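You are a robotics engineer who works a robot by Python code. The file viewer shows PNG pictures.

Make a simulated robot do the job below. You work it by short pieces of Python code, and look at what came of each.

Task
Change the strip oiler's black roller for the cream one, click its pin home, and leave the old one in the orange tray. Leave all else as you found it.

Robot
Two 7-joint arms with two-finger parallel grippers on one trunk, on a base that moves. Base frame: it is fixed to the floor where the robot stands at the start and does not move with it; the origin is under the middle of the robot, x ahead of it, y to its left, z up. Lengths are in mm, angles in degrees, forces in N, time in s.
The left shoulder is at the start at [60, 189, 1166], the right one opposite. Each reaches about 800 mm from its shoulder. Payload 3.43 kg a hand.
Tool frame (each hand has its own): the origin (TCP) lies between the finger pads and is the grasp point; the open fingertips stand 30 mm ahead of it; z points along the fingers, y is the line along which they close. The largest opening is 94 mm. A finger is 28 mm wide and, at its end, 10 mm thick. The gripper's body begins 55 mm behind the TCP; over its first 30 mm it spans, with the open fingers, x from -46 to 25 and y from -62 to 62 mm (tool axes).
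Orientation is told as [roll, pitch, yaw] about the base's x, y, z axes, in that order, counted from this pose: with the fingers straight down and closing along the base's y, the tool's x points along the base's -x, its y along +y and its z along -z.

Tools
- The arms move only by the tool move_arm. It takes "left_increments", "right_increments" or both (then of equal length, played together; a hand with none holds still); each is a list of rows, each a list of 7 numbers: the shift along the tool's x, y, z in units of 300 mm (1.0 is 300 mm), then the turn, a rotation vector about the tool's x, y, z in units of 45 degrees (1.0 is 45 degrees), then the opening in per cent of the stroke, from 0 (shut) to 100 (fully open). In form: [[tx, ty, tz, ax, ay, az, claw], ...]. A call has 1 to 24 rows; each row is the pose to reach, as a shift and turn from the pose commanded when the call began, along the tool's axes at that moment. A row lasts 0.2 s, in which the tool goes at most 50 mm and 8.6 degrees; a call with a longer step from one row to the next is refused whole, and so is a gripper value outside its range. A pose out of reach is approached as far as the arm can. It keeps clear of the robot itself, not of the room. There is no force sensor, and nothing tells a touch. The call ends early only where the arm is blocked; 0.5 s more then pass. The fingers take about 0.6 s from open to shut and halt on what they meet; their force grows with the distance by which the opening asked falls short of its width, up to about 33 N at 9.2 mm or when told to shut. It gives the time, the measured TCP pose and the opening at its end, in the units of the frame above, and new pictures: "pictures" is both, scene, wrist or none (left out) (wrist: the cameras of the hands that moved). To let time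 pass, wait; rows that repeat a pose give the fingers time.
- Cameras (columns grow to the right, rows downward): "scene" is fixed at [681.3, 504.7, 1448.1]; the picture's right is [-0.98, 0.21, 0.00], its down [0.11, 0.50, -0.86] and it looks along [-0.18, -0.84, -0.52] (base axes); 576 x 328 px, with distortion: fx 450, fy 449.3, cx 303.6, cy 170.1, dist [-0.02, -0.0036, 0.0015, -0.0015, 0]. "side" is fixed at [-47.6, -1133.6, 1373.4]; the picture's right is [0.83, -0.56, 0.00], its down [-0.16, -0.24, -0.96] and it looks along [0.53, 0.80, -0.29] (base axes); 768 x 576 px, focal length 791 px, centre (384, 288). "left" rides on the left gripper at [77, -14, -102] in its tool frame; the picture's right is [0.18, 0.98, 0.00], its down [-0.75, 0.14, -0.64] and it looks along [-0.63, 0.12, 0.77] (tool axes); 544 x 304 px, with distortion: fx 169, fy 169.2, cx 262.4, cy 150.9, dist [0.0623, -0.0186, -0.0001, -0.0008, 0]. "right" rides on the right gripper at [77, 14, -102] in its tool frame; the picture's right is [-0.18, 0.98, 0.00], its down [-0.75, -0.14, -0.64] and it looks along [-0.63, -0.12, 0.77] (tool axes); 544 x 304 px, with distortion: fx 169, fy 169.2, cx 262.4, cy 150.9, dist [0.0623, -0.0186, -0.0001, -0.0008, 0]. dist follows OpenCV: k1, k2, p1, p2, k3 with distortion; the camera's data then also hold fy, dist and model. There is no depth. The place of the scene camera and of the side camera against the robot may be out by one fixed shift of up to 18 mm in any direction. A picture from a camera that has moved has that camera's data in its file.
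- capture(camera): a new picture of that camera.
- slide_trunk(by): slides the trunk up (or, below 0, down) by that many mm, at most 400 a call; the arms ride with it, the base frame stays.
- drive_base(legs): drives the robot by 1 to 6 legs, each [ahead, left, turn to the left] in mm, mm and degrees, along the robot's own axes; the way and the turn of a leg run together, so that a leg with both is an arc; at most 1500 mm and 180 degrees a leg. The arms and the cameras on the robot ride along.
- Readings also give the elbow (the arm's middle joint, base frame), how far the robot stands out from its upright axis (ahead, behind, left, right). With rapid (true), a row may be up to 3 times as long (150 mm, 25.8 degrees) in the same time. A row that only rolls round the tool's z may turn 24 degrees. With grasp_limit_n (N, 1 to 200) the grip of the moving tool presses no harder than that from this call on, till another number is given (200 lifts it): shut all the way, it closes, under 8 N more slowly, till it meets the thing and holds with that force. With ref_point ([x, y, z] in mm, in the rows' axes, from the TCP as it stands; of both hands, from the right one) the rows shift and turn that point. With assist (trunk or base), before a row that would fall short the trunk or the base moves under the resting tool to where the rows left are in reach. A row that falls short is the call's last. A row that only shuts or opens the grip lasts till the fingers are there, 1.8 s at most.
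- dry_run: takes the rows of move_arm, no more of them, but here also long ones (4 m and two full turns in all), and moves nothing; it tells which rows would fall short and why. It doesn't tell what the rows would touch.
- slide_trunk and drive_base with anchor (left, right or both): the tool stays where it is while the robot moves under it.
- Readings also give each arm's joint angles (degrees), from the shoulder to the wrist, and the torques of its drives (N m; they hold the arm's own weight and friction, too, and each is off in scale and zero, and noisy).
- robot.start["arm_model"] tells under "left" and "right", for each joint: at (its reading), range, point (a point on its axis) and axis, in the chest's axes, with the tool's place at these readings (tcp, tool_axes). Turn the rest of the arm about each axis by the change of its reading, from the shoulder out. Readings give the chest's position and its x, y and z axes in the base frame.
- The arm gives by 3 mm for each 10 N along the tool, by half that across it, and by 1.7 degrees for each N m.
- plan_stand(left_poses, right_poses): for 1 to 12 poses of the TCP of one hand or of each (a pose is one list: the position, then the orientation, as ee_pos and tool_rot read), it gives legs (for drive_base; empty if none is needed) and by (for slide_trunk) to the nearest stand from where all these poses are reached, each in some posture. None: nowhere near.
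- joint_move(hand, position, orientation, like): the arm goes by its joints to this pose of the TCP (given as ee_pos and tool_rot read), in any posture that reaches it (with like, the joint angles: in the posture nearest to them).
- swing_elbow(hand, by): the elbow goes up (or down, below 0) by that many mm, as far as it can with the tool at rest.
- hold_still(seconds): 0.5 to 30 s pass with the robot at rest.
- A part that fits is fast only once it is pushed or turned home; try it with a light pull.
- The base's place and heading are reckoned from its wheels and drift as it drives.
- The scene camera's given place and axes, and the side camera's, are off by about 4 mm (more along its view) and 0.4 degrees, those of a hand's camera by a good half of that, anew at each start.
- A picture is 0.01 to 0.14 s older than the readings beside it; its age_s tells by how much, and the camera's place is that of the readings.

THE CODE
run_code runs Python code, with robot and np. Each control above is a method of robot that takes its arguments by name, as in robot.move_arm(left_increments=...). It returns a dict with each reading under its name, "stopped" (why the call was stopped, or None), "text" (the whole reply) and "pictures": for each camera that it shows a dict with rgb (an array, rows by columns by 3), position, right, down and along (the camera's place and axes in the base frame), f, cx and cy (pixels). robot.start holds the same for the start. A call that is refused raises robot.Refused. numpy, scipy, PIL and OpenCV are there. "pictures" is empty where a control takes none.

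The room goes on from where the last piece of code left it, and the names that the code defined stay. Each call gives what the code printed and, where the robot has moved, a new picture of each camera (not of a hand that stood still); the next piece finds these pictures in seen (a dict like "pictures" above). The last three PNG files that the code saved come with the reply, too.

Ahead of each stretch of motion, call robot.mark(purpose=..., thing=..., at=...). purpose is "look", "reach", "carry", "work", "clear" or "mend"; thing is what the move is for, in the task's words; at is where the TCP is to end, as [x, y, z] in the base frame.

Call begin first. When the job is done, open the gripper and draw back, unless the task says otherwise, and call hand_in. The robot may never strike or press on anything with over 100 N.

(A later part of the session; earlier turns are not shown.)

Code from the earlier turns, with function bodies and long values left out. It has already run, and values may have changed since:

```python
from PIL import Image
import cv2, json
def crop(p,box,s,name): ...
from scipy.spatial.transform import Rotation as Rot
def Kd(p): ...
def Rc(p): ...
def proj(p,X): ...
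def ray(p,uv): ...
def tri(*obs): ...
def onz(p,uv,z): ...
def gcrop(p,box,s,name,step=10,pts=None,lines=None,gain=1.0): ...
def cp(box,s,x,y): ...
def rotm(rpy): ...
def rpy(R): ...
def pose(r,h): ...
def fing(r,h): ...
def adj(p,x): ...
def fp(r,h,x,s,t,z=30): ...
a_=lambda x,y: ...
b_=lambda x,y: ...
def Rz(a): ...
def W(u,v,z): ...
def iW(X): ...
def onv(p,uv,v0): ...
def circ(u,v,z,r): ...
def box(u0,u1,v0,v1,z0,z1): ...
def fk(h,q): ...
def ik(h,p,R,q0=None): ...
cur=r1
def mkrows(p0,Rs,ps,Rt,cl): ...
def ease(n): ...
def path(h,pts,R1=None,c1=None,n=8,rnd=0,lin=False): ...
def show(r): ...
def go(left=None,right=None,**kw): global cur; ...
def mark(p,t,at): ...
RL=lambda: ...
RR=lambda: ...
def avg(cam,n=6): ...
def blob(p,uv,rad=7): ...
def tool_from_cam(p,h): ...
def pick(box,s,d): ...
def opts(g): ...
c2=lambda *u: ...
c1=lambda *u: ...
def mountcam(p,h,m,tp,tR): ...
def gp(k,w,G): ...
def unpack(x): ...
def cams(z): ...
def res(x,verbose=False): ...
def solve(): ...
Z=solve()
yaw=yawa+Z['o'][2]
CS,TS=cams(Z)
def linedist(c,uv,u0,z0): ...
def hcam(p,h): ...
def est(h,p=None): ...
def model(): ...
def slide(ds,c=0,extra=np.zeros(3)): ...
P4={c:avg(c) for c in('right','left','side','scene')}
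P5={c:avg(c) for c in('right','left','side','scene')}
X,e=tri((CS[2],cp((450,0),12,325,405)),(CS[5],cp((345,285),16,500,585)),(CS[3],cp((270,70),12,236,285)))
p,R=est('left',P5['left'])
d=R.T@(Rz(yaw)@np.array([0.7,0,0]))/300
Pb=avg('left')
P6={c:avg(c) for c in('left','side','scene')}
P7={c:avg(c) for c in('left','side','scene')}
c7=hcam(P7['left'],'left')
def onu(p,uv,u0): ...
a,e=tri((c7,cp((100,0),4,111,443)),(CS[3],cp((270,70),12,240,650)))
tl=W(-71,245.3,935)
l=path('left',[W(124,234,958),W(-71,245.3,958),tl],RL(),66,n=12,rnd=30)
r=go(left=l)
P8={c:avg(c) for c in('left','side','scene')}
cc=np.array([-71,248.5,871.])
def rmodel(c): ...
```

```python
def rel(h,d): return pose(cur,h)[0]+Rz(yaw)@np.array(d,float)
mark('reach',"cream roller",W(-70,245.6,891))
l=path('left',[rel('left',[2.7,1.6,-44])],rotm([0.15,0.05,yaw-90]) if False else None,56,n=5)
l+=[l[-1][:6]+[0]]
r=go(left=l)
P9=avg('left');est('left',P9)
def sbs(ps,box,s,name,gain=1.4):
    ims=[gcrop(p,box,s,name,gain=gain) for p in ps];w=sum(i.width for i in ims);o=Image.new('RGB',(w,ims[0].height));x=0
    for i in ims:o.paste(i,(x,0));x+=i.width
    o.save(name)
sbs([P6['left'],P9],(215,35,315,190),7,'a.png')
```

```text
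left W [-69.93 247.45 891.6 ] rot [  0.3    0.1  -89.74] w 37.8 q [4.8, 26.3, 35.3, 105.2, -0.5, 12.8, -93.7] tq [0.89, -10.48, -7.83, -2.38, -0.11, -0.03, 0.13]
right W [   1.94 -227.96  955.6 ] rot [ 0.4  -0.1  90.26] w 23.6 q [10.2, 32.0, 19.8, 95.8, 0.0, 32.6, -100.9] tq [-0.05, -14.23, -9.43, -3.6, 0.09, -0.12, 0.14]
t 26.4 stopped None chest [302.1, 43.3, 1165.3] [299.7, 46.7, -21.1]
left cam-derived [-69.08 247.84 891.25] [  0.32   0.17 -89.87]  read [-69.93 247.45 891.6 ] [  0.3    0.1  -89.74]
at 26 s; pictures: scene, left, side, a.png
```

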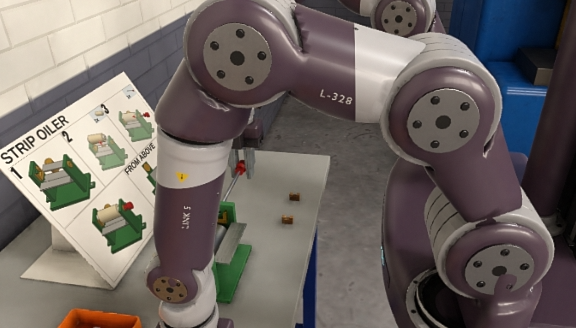

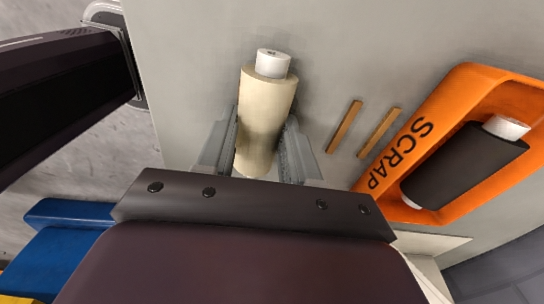

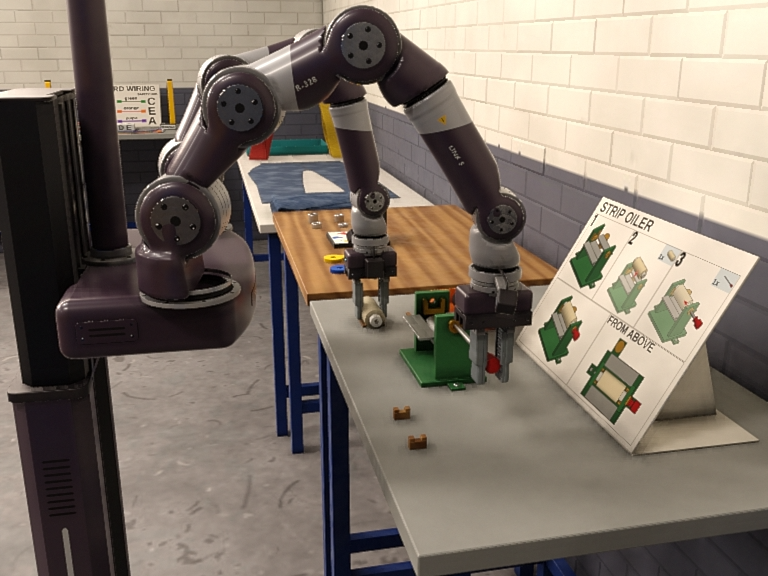

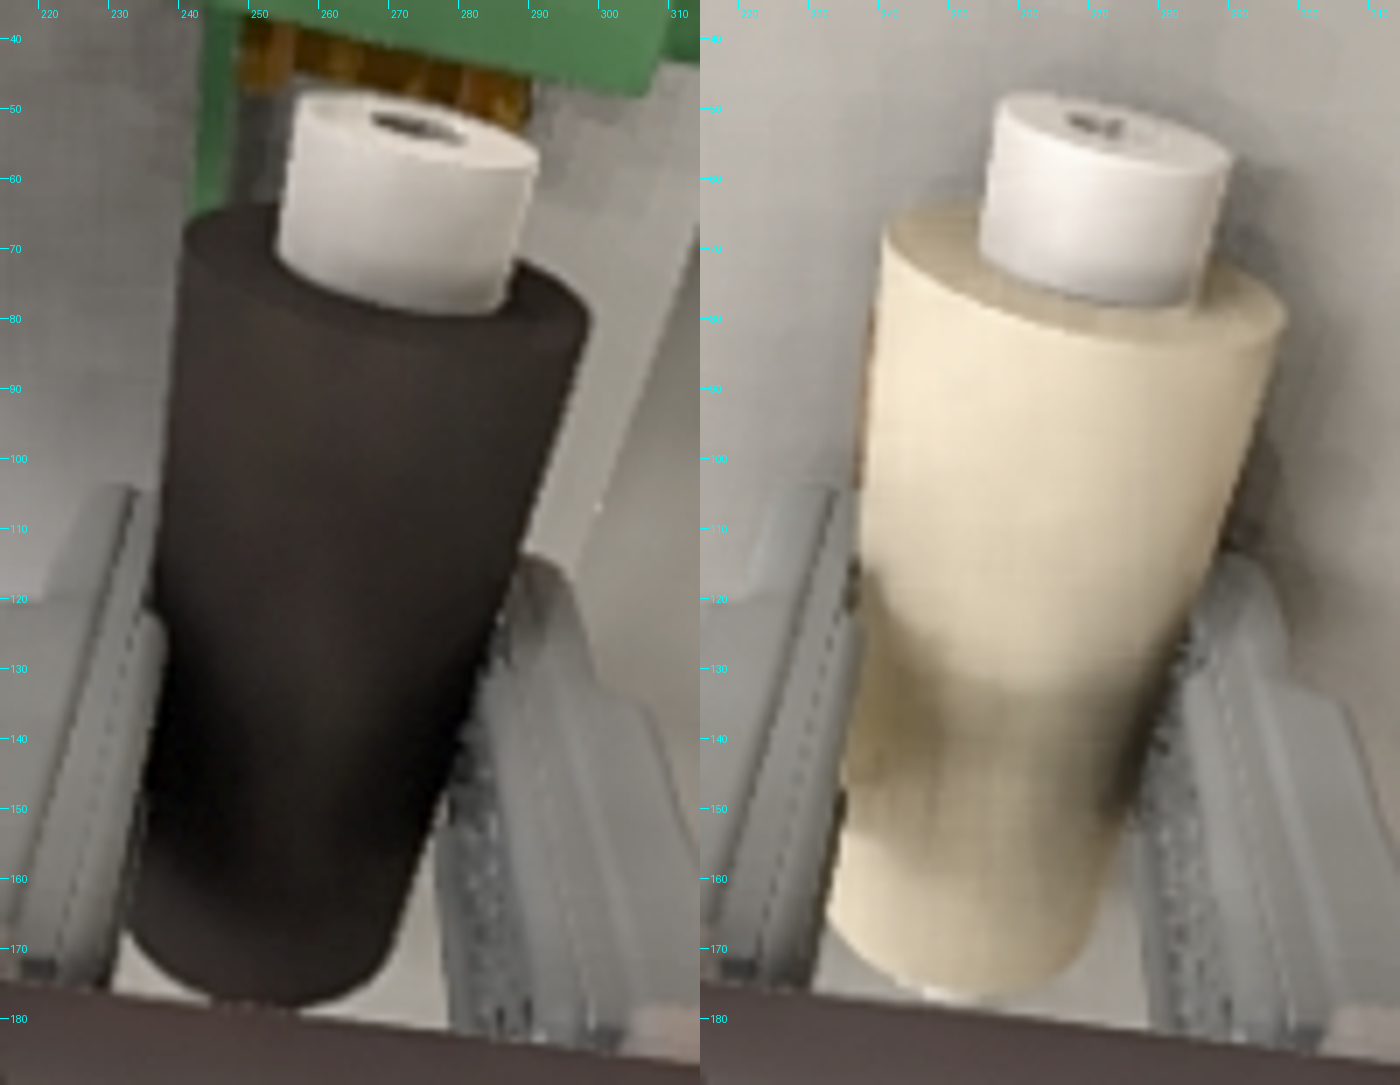

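```python
tl=W(0.3,-2.2,1004)
l=path('left',[W(-69,246,965),W(-25,160,1025),W(0.3,-2.2,1025),tl],rotm([0,0,yaw-89.95])@Rot.from_rotvec([0,np.radians(-0.0),0]).as_matrix(),n=15,rnd=45)
p0,Rs=pose(cur,'left')
print(np.array([iW(p0+Rs@np.array(x[:3])*300) for x in l]))
for x in l: x[3]=0;x[4]=0
print(robot.dry_run(left_increments=l)['text'])
mark('carry',"cream roller into the strip oiler",W(0.3,-3,968))
r=go(left=l)
P10={c:avg(c) for c in('left','side','scene')};est('left',P10['left'])
gcrop(hcam(P10['left'],'left'),(200,0,350,110),8,'a.png',gain=1.3,lines=model()[:2])
gcrop(P10['scene'],(160,170,260,280),9,'b.png',gain=1.3)
gcrop(P10['side'],(400,250,480,340),11,'c.png',gain=1.3)
```

```text
[[ -69.78  247.21  903.81]
 [ -69.56  246.87  920.96]
 [ -68.62  245.14  942.14]
 [ -63.91  236.02  964.49]
 [ -55.03  218.7   983.61]
 [ -43.79  196.72  999.38]
 [ -32.75  172.19 1013.52]
 [ -23.89  144.09 1022.3 ]
 [ -17.89  114.44 1025.  ]
 [ -13.38   85.48 1025.  ]
 [  -9.15   58.41 1025.  ]
 [  -5.34   33.96 1024.89]
 [  -2.07   12.98 1023.15]
 [   0.25   -1.86 1016.18]
 [   0.3    -2.2  1004.  ]]
every row is in reach
left W [  -1.75   -2.78 1004.  ] rot [  0.3    0.2  -89.74] w 37.8 q [-29.6, 33.1, 17.7, 83.1, -0.4, 45.9, -59.6] tq [0.56, -13.49, -9.55, -4.1, -0.09, -0.12, 0.11]
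right W [   2.32 -228.68  955.5 ] rot [ 0.4  -0.1  90.16] w 23.6 q [10.2, 32.0, 19.8, 95.8, 0.0, 32.6, -100.9] tq [-0.15, -14.39, -9.59, -3.46, 0.09, -0.13, 0.14]
t 29.9 stopped None chest [302.5, 42.4, 1165.4] [299.7, 46.7, -21.1]
left cam-derived [  -0.21   -3.15 1003.3 ] [  0.29   0.35 -89.95]  read [  -1.75   -2.78 1004.  ] [  0.3    0.2  -89.74]
at 30 s; pictures: scene, left, side, a.png, b.png, c.png
```

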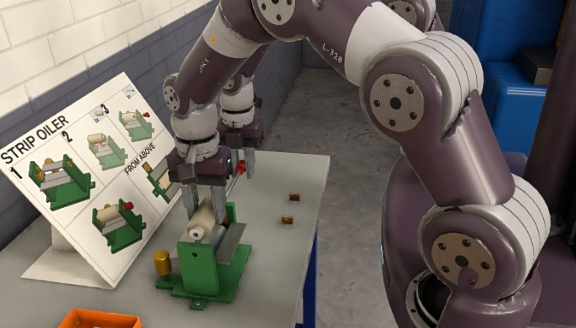

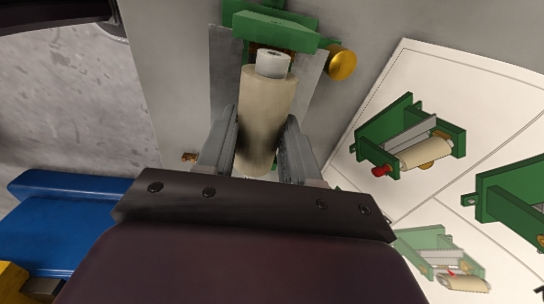

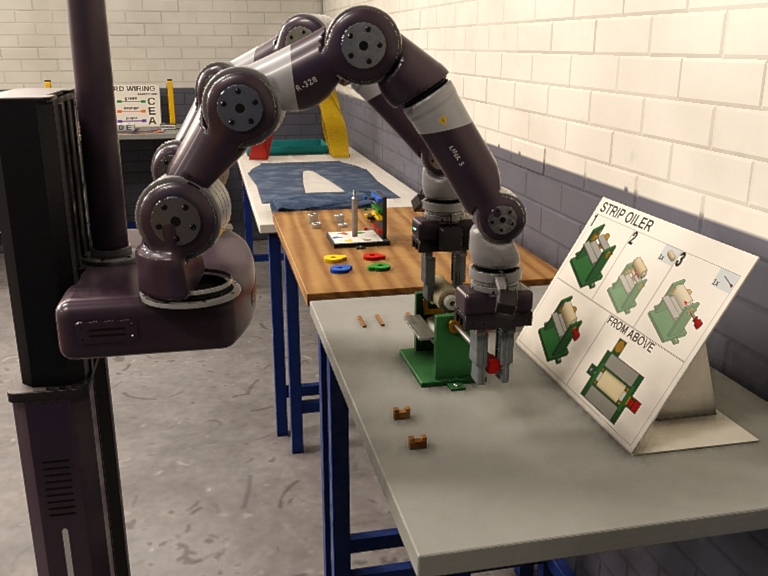

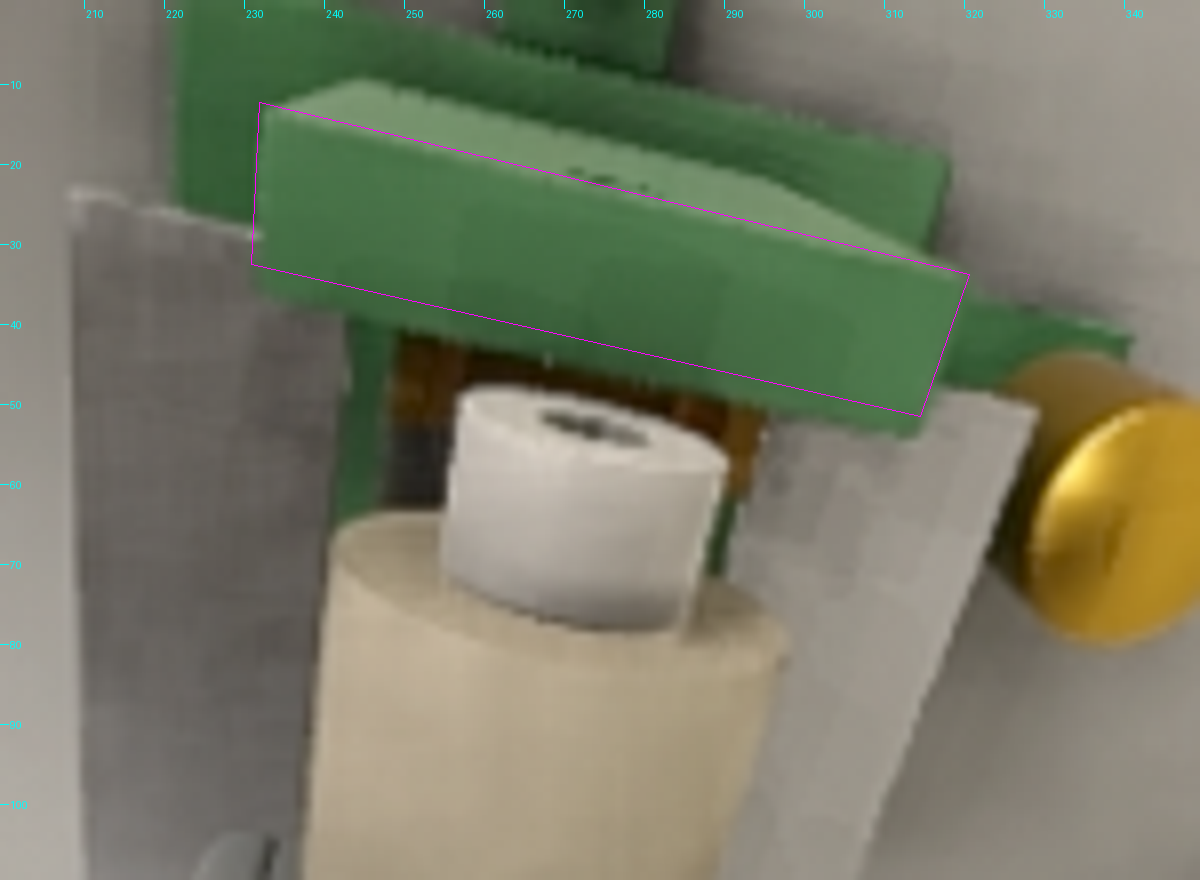

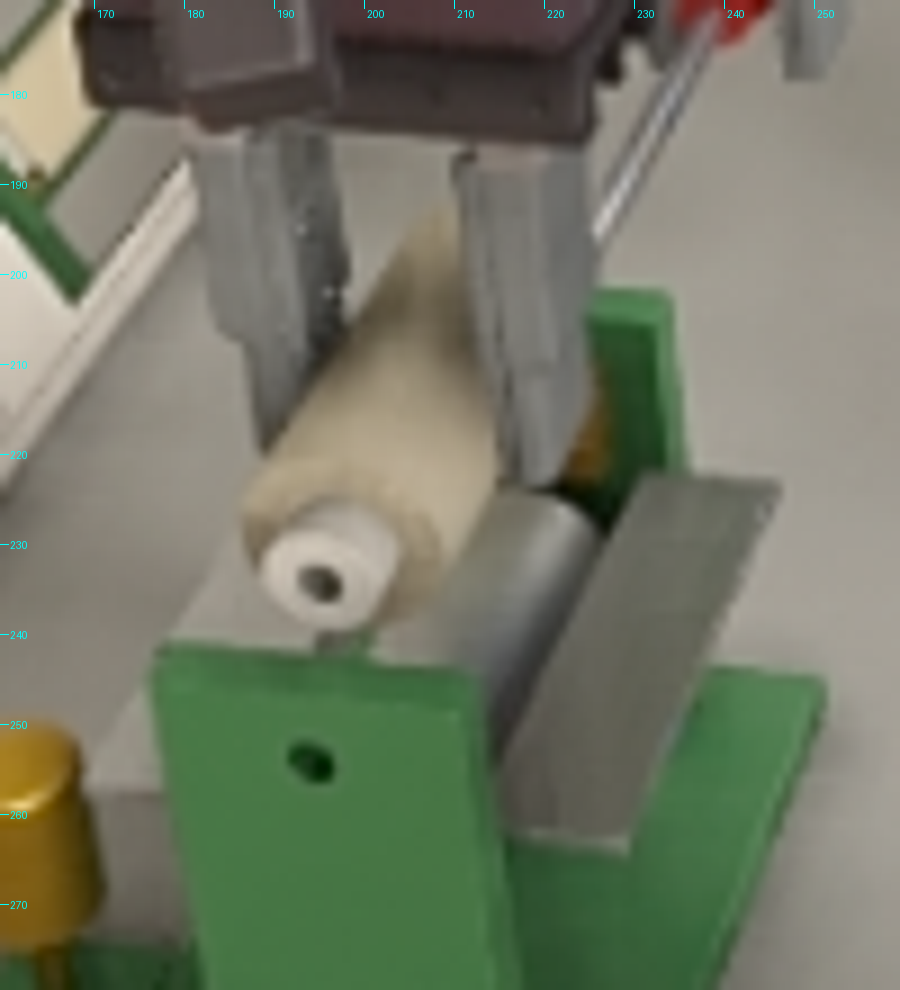

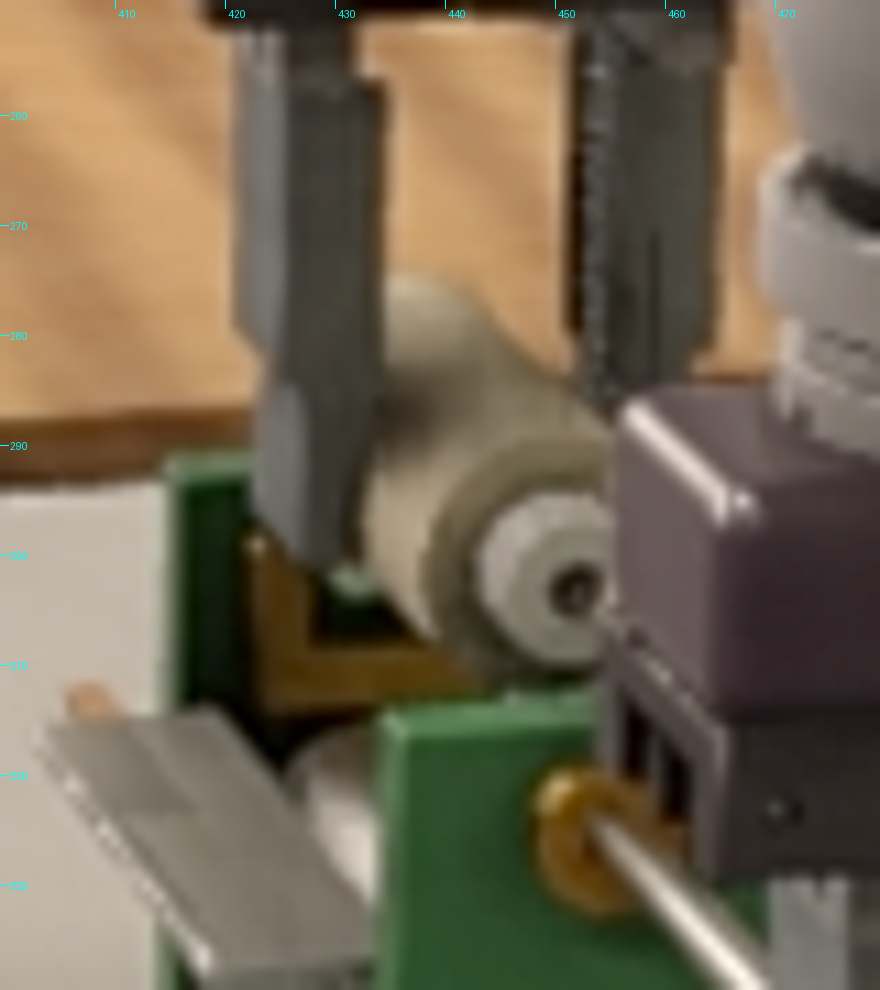

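```python
FP=[('Pb',Pb,pick((190,0),5,dict(om=(162,80),im=(158,222),op=(738,210),ip=(692,335)))),
    ('P6',P6['left'],pick((190,0),5,dict(om=(226,66),im=(222,166),op=(613,158),ip=(586,244)))),
    ('P10',P10['left'],pick((200,0),8,dict(om=(262,115),im=(258,296),op=(968,283),ip=(918,437)))),
    ('P5',P5['left'],pick((200,0),7,dict(om=(172,118),im=(172,316),op=(978,300),ip=(912,468))))]
for n,p,d in FP:
    c=hcam(p,'left');tp,_=tool_from_cam(p,'left')
    q={k:iW(onz(c,u,965.3)) for k,u in d.items()}
    inn=(q['im']+q['ip'])/2;out=(q['om']+q['op'])/2
    print(n,{k:v[:2] for k,v in q.items()},'inner-TCP',(inn-iW(tp)),'outer-TCP',(out-iW(tp))[:2])
# hub end face centre in the tool frame
for n,p,u in[('black',P6['left'],cp((215,35),7,417,128)),('cream',P10['left'],cp((200,0),8,594,427))]:
    c=mountcam(p,'left',Z['left'],np.zeros(3),np.eye(3));o,d=ray(c,u)
    print(n,[o+d*(z-o[2])/d[2] for z in(19,20,21)])
c=hcam(P10['left'],'left');Sc=CS[4];Dc=CS[5]
a,e=tri((c,cp((200,0),8,594,427)),(Sc,cp((160,170),9,320,583)));print('+v end',iW(a),e)
print('-v end',[onv(Dc,cp((400,250),11,575,592),v) for v in(-53,-54,-55)])
```

```text
Pb {'om': array([-28.82,  66.11]), 'im': array([-28.98,  54.76]), 'op': array([29.57, 66.6 ]), 'ip': array([30.11, 54.96])} inner-TCP [-0.42 58.41 -2.71] outer-TCP [-0.61 69.9 ]
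P6 {'om': array([-31.15,  64.41]), 'im': array([-30.92,  52.64]), 'op': array([28.33, 64.69]), 'ip': array([28.3 , 53.34])} inner-TCP [ -0.44  57.34 -60.35] outer-TCP [-0.55 68.9 ]
P10 {'om': array([-29.43,  66.13]), 'im': array([-29.03,  54.48]), 'op': array([29.82, 66.26]), 'ip': array([30.06, 54.96])} inner-TCP [  0.72  57.88 -38.  ] outer-TCP [ 0.41 69.35]
P5 {'om': array([-29.46,  65.63]), 'im': array([-29.11,  54.35]), 'op': array([29.34, 66.06]), 'ip': array([29.63, 54.79])} inner-TCP [ 0.9  58.49 -2.73] outer-TCP [ 0.59 69.76]
black [array([56.89, -0.5 , 19.  ]), array([56.72, -0.4 , 20.  ]), array([56.54, -0.3 , 21.  ])]
cream [array([56.8 , -0.68, 19.  ]), array([56.63, -0.59, 20.  ]), array([56.46, -0.49, 21.  ])]
+v end [ -0.16  53.22 980.56] [0.31 0.31]
-v end [array([ -0.18, -53.  , 980.16]), array([ -0.5, -54. , 980.5]), array([ -0.81, -55.  , 980.85])]
at 30 s; pictures: none, as the robot has not moved
```

```python
z0=pose(cur,'left')[0][2]
mark('carry',"cream roller into the strip oiler's saddles",W(0.3,-3,968.5))
r=go(left=path('left',[rel('left',[0.9,0,-11])],n=3,lin=True))
Pm=avg('left',3)
def hubshift(a,b):
    f=lambda p:cv2.cvtColor(p['rgb'],cv2.COLOR_RGB2GRAY).astype(np.float32)
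    A,B=f(a),f(b);t=A[58:90,246:292];m=cv2.matchTemplate(B[52:96,240:298],t,cv2.TM_CCOEFF_NORMED);return np.array(np.unravel_index(m.argmax(),m.shape))-6,m.max()
dz=pose(cur,'left')[0][2]-z0;hs=hubshift(P10['left'],Pm);print(dz,hs)
if dz<-9.3 and np.abs(hs[0]).max()<=0:
    r=go(left=path('left',[rel('left',[0,0,-24])],n=5))
P11={c:avg(c) for c in('left','side','scene')};est('left',P11['left'])
sbs([Pb,P11['left']],(210,10,340,190),5,'a.png')
gcrop(P11['scene'],(160,170,260,280),9,'b.png',gain=1.3)
gcrop(Pm,(200,0,350,110),6,'c.png',gain=1.3)
```

```text
left W [  0.21  -2.04 991.9 ] rot [  0.3    0.2  -89.74] w 37.8 q [-29.5, 34.4, 18.2, 82.5, -0.4, 44.6, -59.6] tq [0.64, -13.89, -9.41, -4.03, -0.1, -0.09, 0.19]
right W [   2.41 -228.64  955.4 ] rot [ 0.4  -0.1  90.26] w 23.6 q [10.2, 32.0, 19.8, 95.8, 0.0, 32.6, -100.9] tq [0.01, -14.35, -9.69, -3.47, 0.08, -0.14, 0.14]
t 31.0 stopped None chest [302.5, 42.3, 1165.4] [299.7, 46.7, -21.1]
-12.100000000000023 (array([0, 0]), np.float32(0.9814367))
left W [ -0.59  -4.16 972.8 ] rot [  0.4    0.2  -89.94] w 37.8 q [-29.7, 36.3, 19.4, 82.2, -0.6, 41.8, -59.3] tq [0.13, -9.51, -6.51, -2.45, 0.26, -0.42, -0.03]
right W [   1.86 -228.31  955.8 ] rot [ 0.2  -0.1  90.06] w 23.6 q [10.2, 32.1, 19.8, 95.7, 0.0, 32.6, -100.7] tq [0.13, -13.67, -9.68, -3.68, 0.13, 0.06, 0.03]
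t 32.3 stopped None chest [301.9, 43.7, 1165.7] [299.7, 46.7, -21.1]
left cam-derived [ -1.11  -5.05 972.22] [  0.51   0.23 -89.87]  read [ -0.59  -4.16 972.8 ] [  0.4    0.2  -89.94]
at 32 s; pictures: scene, left, side, a.png, b.png, c.png
```

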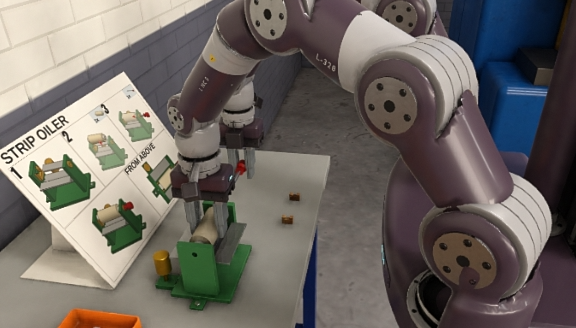

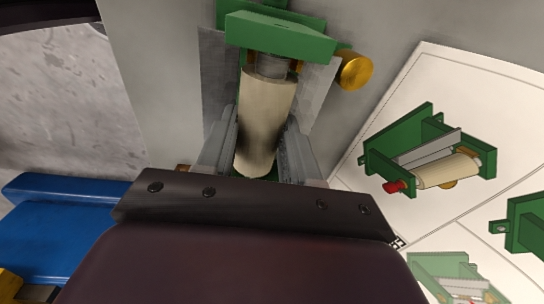

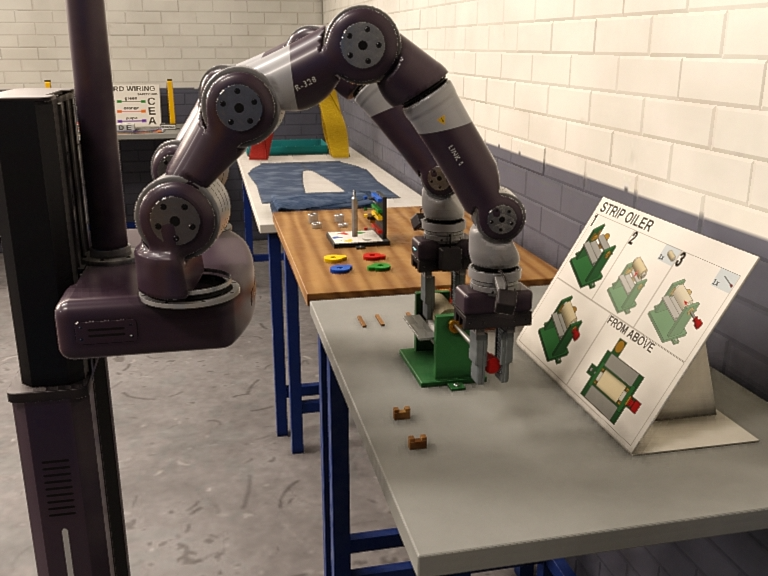

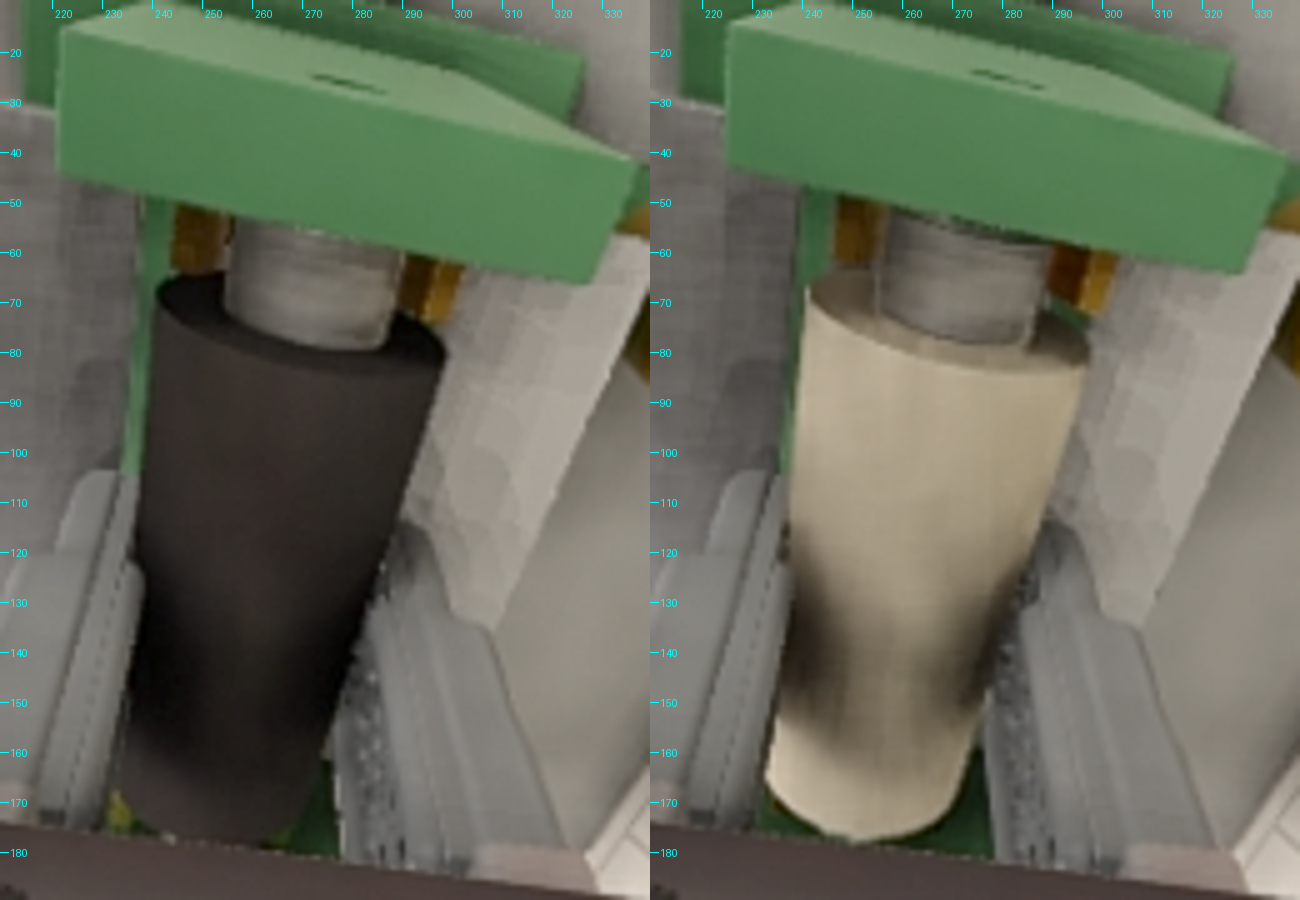

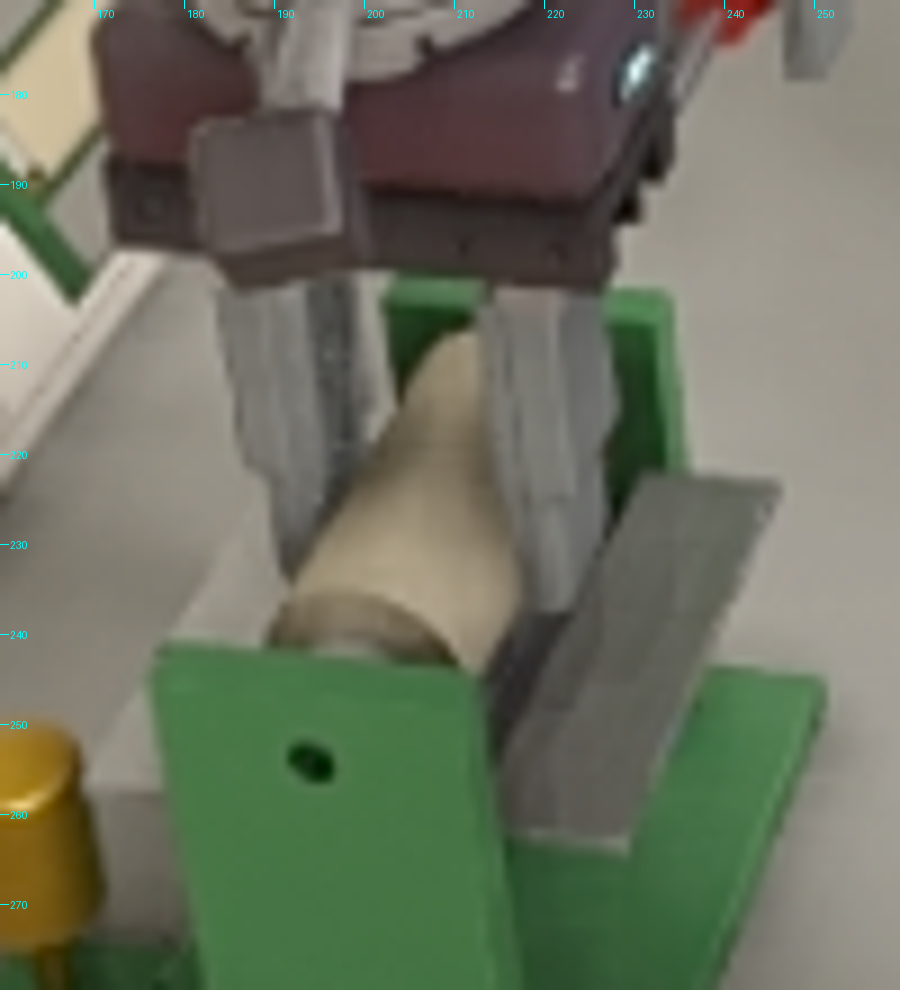

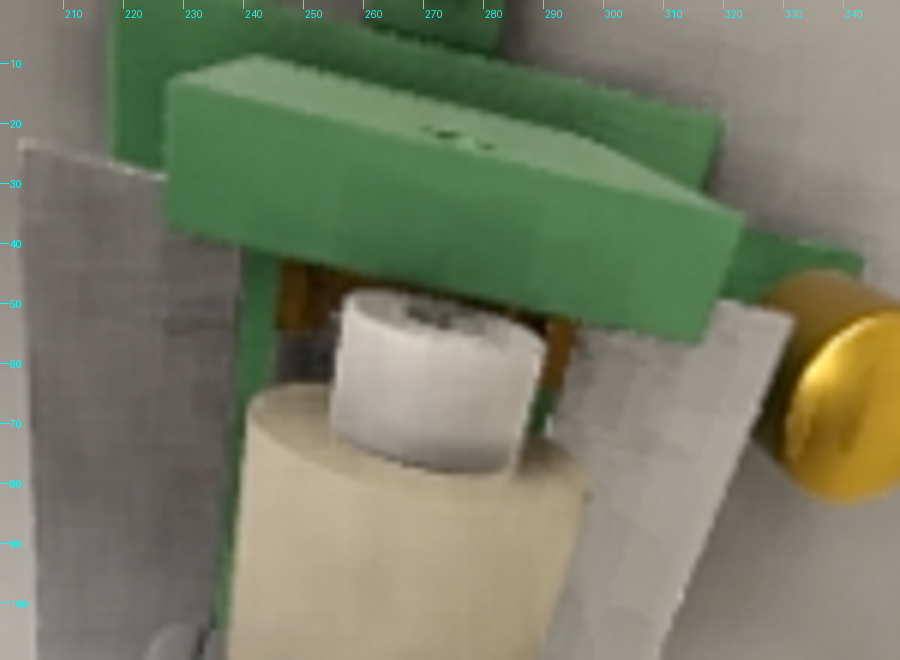

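```python
mark('clear',"cream roller in the saddles",W(0,-3,972))
r=go(left=[[0,0,-2/300,0,0,0,36],[0,0,-3/300,0,0,0,50],[0,0,-3/300,0,0,0,64]])
P12={c:avg(c) for c in('left','side','scene')};est('left',P12['left'])
sbs([P5['left'],P12['left']],(210,10,340,190),5,'a.png')
sbs([P5['scene'],P12['scene']],(175,195,240,260),11,'b.png')
sbs([P5['side'],P12['side']],(410,280,465,335),12,'c.png')
```

```text
left W [ -0.37  -4.18 971.1 ] rot [  0.2    0.4  -90.14] w 60.0 q [-29.7, 36.4, 19.3, 82.1, -0.6, 42.0, -59.6] tq [1.03, -13.6, -9.65, -4.12, -0.1, -0.04, 0.09]
right W [   2.28 -228.58  955.5 ] rot [ 0.3  -0.1  90.16] w 23.6 q [10.2, 32.0, 19.8, 95.8, 0.0, 32.6, -100.8] tq [0.33, -13.84, -9.75, -3.59, 0.18, 0.0, 0.08]
t 33.2 stopped None chest [302.8, 44.6, 1165.4] [299.7, 46.7, -21.1]
left cam-derived [ -1.57  -4.45 971.19] [  0.11   0.41 -90.22]  read [ -0.37  -4.18 971.1 ] [  0.2    0.4  -90.14]
at 33 s; pictures: scene, left, side, a.png, b.png, c.png
```

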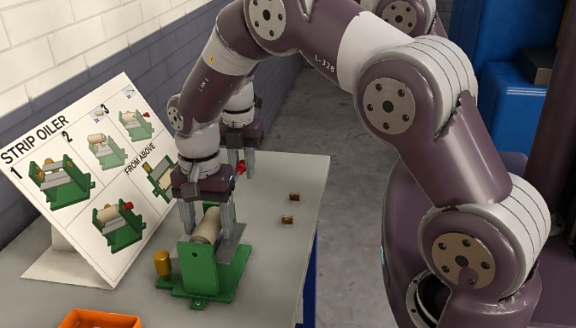

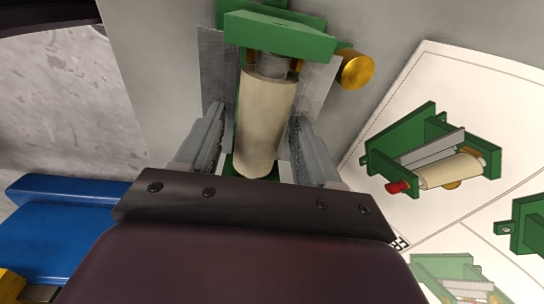

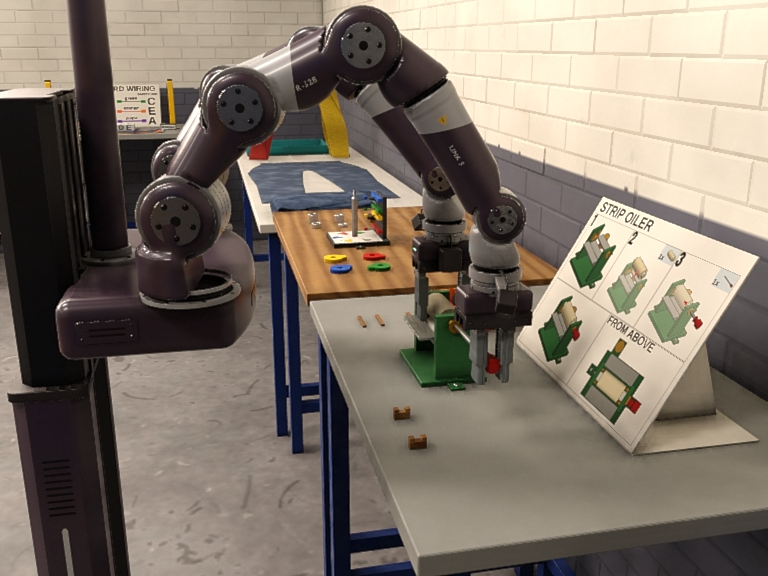

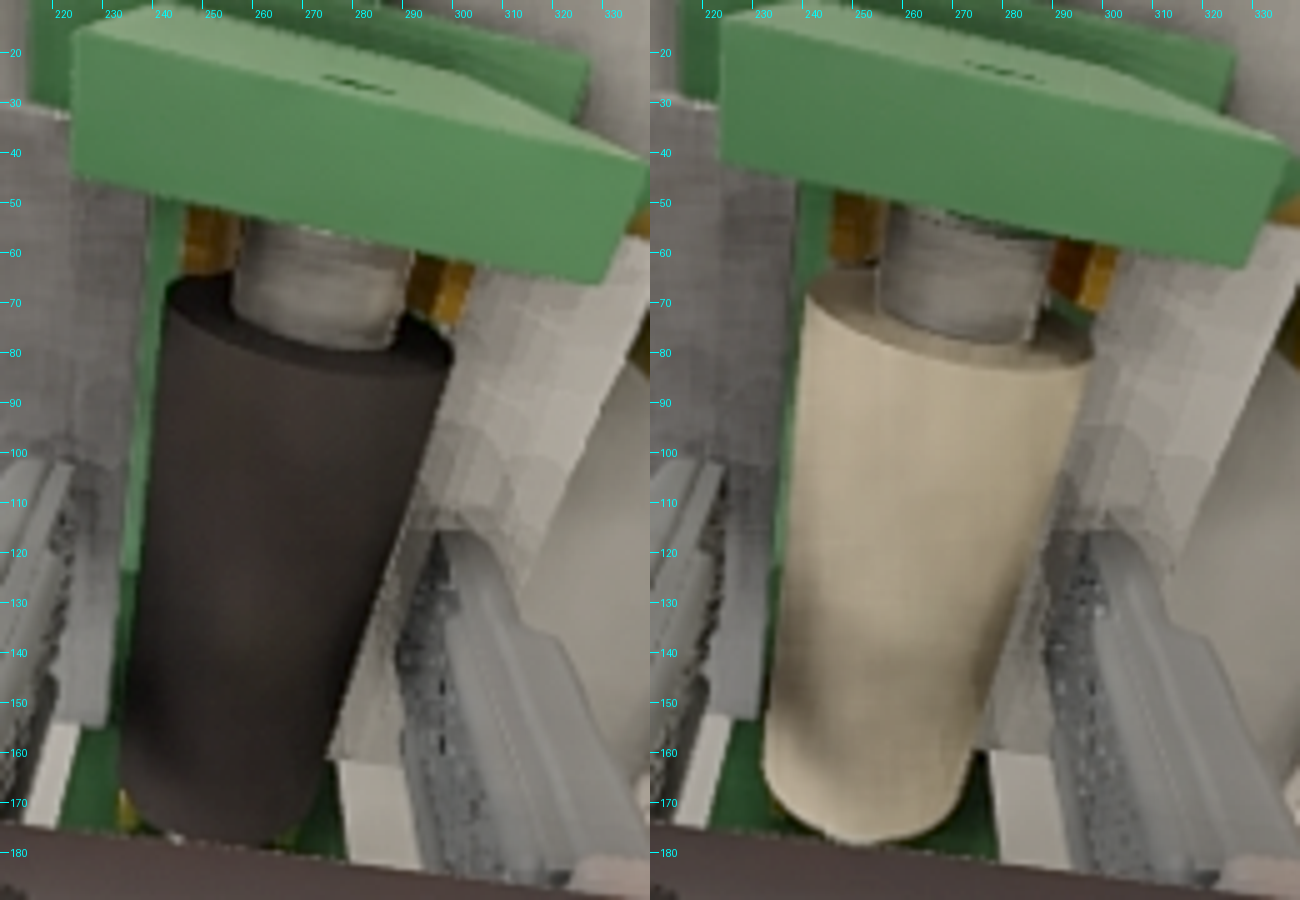

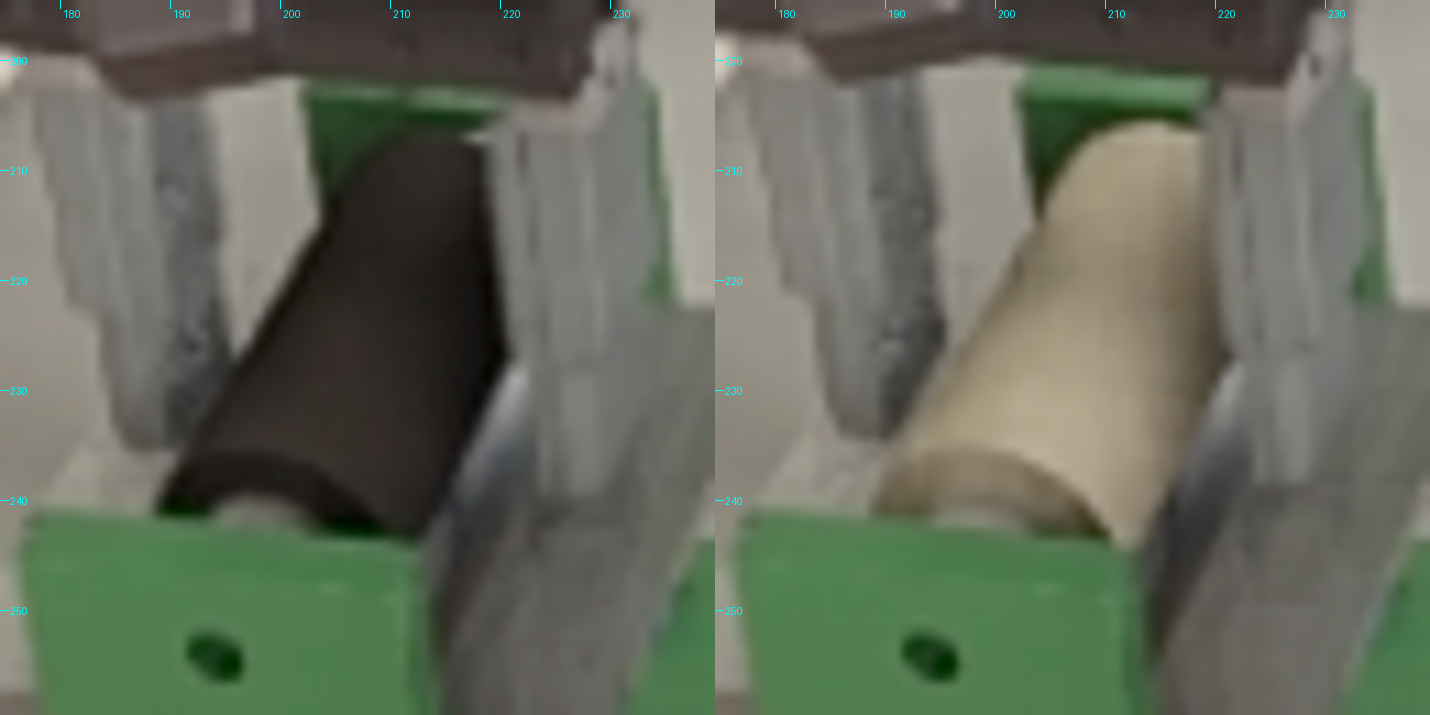

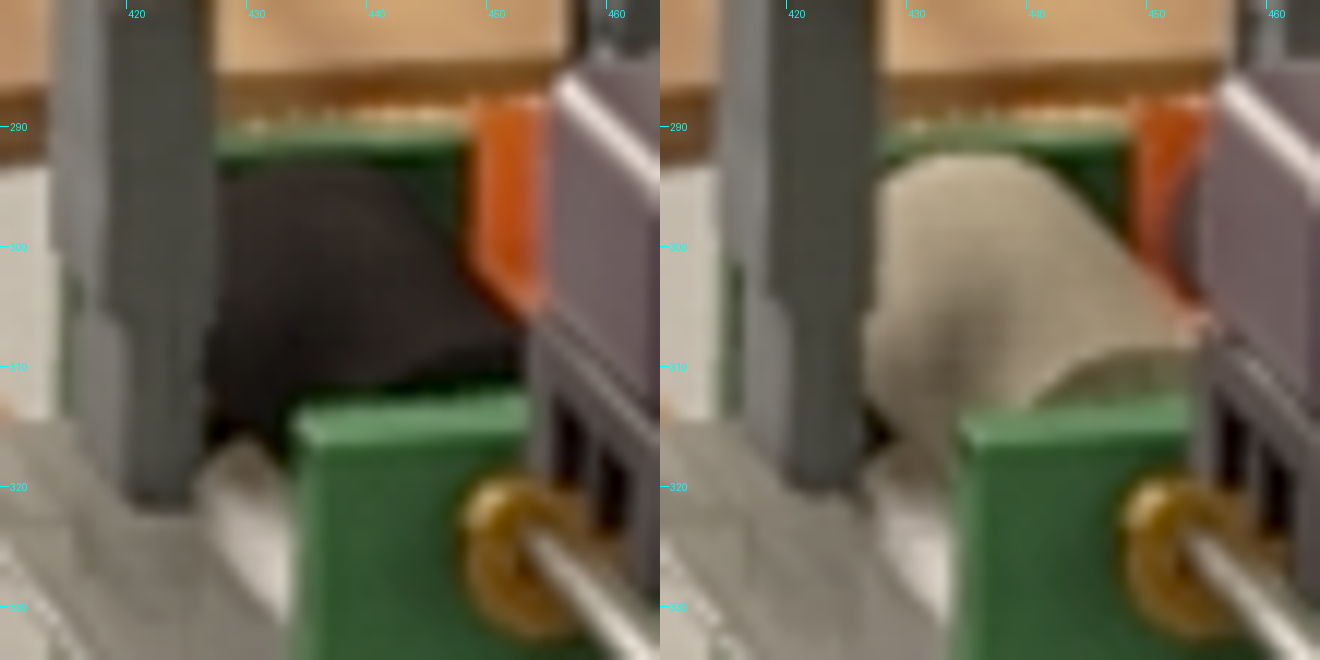

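```python
Pr=avg('right');est('right',Pr)
def shift(a,b,box):
    f=lambda p:cv2.cvtColor(p['rgb'],cv2.COLOR_RGB2GRAY).astype(np.float32)
    A,B=f(a),f(b);m=np.zeros(A.shape,np.uint8);m[box[1]:box[3],box[0]:box[2]]=1
    w=np.eye(2,3,dtype=np.float32);sl=(slice(box[1],box[3]),slice(box[0],box[2]))
    cc,w=cv2.findTransformECC(A[sl],B[sl],w,cv2.MOTION_TRANSLATION,(3,100,1e-6),None,3);return w[:,2].round(2),round(cc,3)
print('block in right cam',shift(P5['right'],Pr,(335,25,400,65)),shift(P5['right'],Pr,(330,108,375,138)),'knob in hand',shift(P4['right'],Pr,(248,128,274,168)))
print('hand in side cam',shift(P5['side'],P12['side'],(465,330,520,390)))
```

```text
right cam-derived [   1.04 -229.51  956.  ] [ 0.37 -0.06 90.33]  read [   2.28 -228.58  955.5 ] [ 0.3  -0.1  90.16]
block in right cam (array([ 0.63, -0.12], dtype=float32), 0.995) (array([0.38, 0.04], dtype=float32), 0.955) knob in hand (array([ 0.28, -0.47], dtype=float32), 0.709)
hand in side cam (array([0.33, 0.09], dtype=float32), 0.979)
at 33 s; pictures: none, as the robot has not moved
```

```python
n=7
l=path('left',[rel('left',[0,0,55]),W(0,55,1040)],None,80,n=n,rnd=25)
rr=slide(14*np.arange(1,n+1)/n,extra=np.array([-0.6,0,0]))
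mark('work',"strip oiler's pin into the cream roller; left hand draws back",W(0,-215,955))
r=go(l,rr)
P13={c:avg(c) for c in('left','right','side','scene')};est('right',P13['right'])
print('knob in hand',shift(Pr,P13['right'],(248,128,274,168)))
gcrop(P13['left'],(205,50,315,190),7,'a.png',gain=1.2)
gcrop(P13['side'],(400,280,520,380),9,'b.png',gain=1.2)
```

```text
left W [   0.59   56.77 1039.7 ] rot [  0.3    0.2  -90.34] w 74.7 q [-22.6, 25.2, 18.0, 88.9, -0.3, 47.5, -67.1] tq [0.61, -11.81, -9.45, -4.67, -0.19, 0.04, 0.13]
right W [   0.9 -215.   955.4] rot [ 0.3  -0.1  90.06] w 23.6 q [8.3, 31.5, 20.2, 96.5, 0.1, 32.0, -98.9] tq [-0.13, -13.63, -9.21, -3.2, -0.01, 0.1, 0.04]
t 35.1 stopped None chest [303.1, 44.9, 1165.5] [299.7, 46.7, -21.1]
right cam-derived [  -0.13 -214.29  955.17] [ 0.37 -0.05 90.16]  read [   0.9 -215.   955.4] [ 0.3  -0.1  90.06]
knob in hand (array([ 0.02, -0.09], dtype=float32), 0.993)
at 35 s; pictures: scene, right, left, side, a.png, b.png
```

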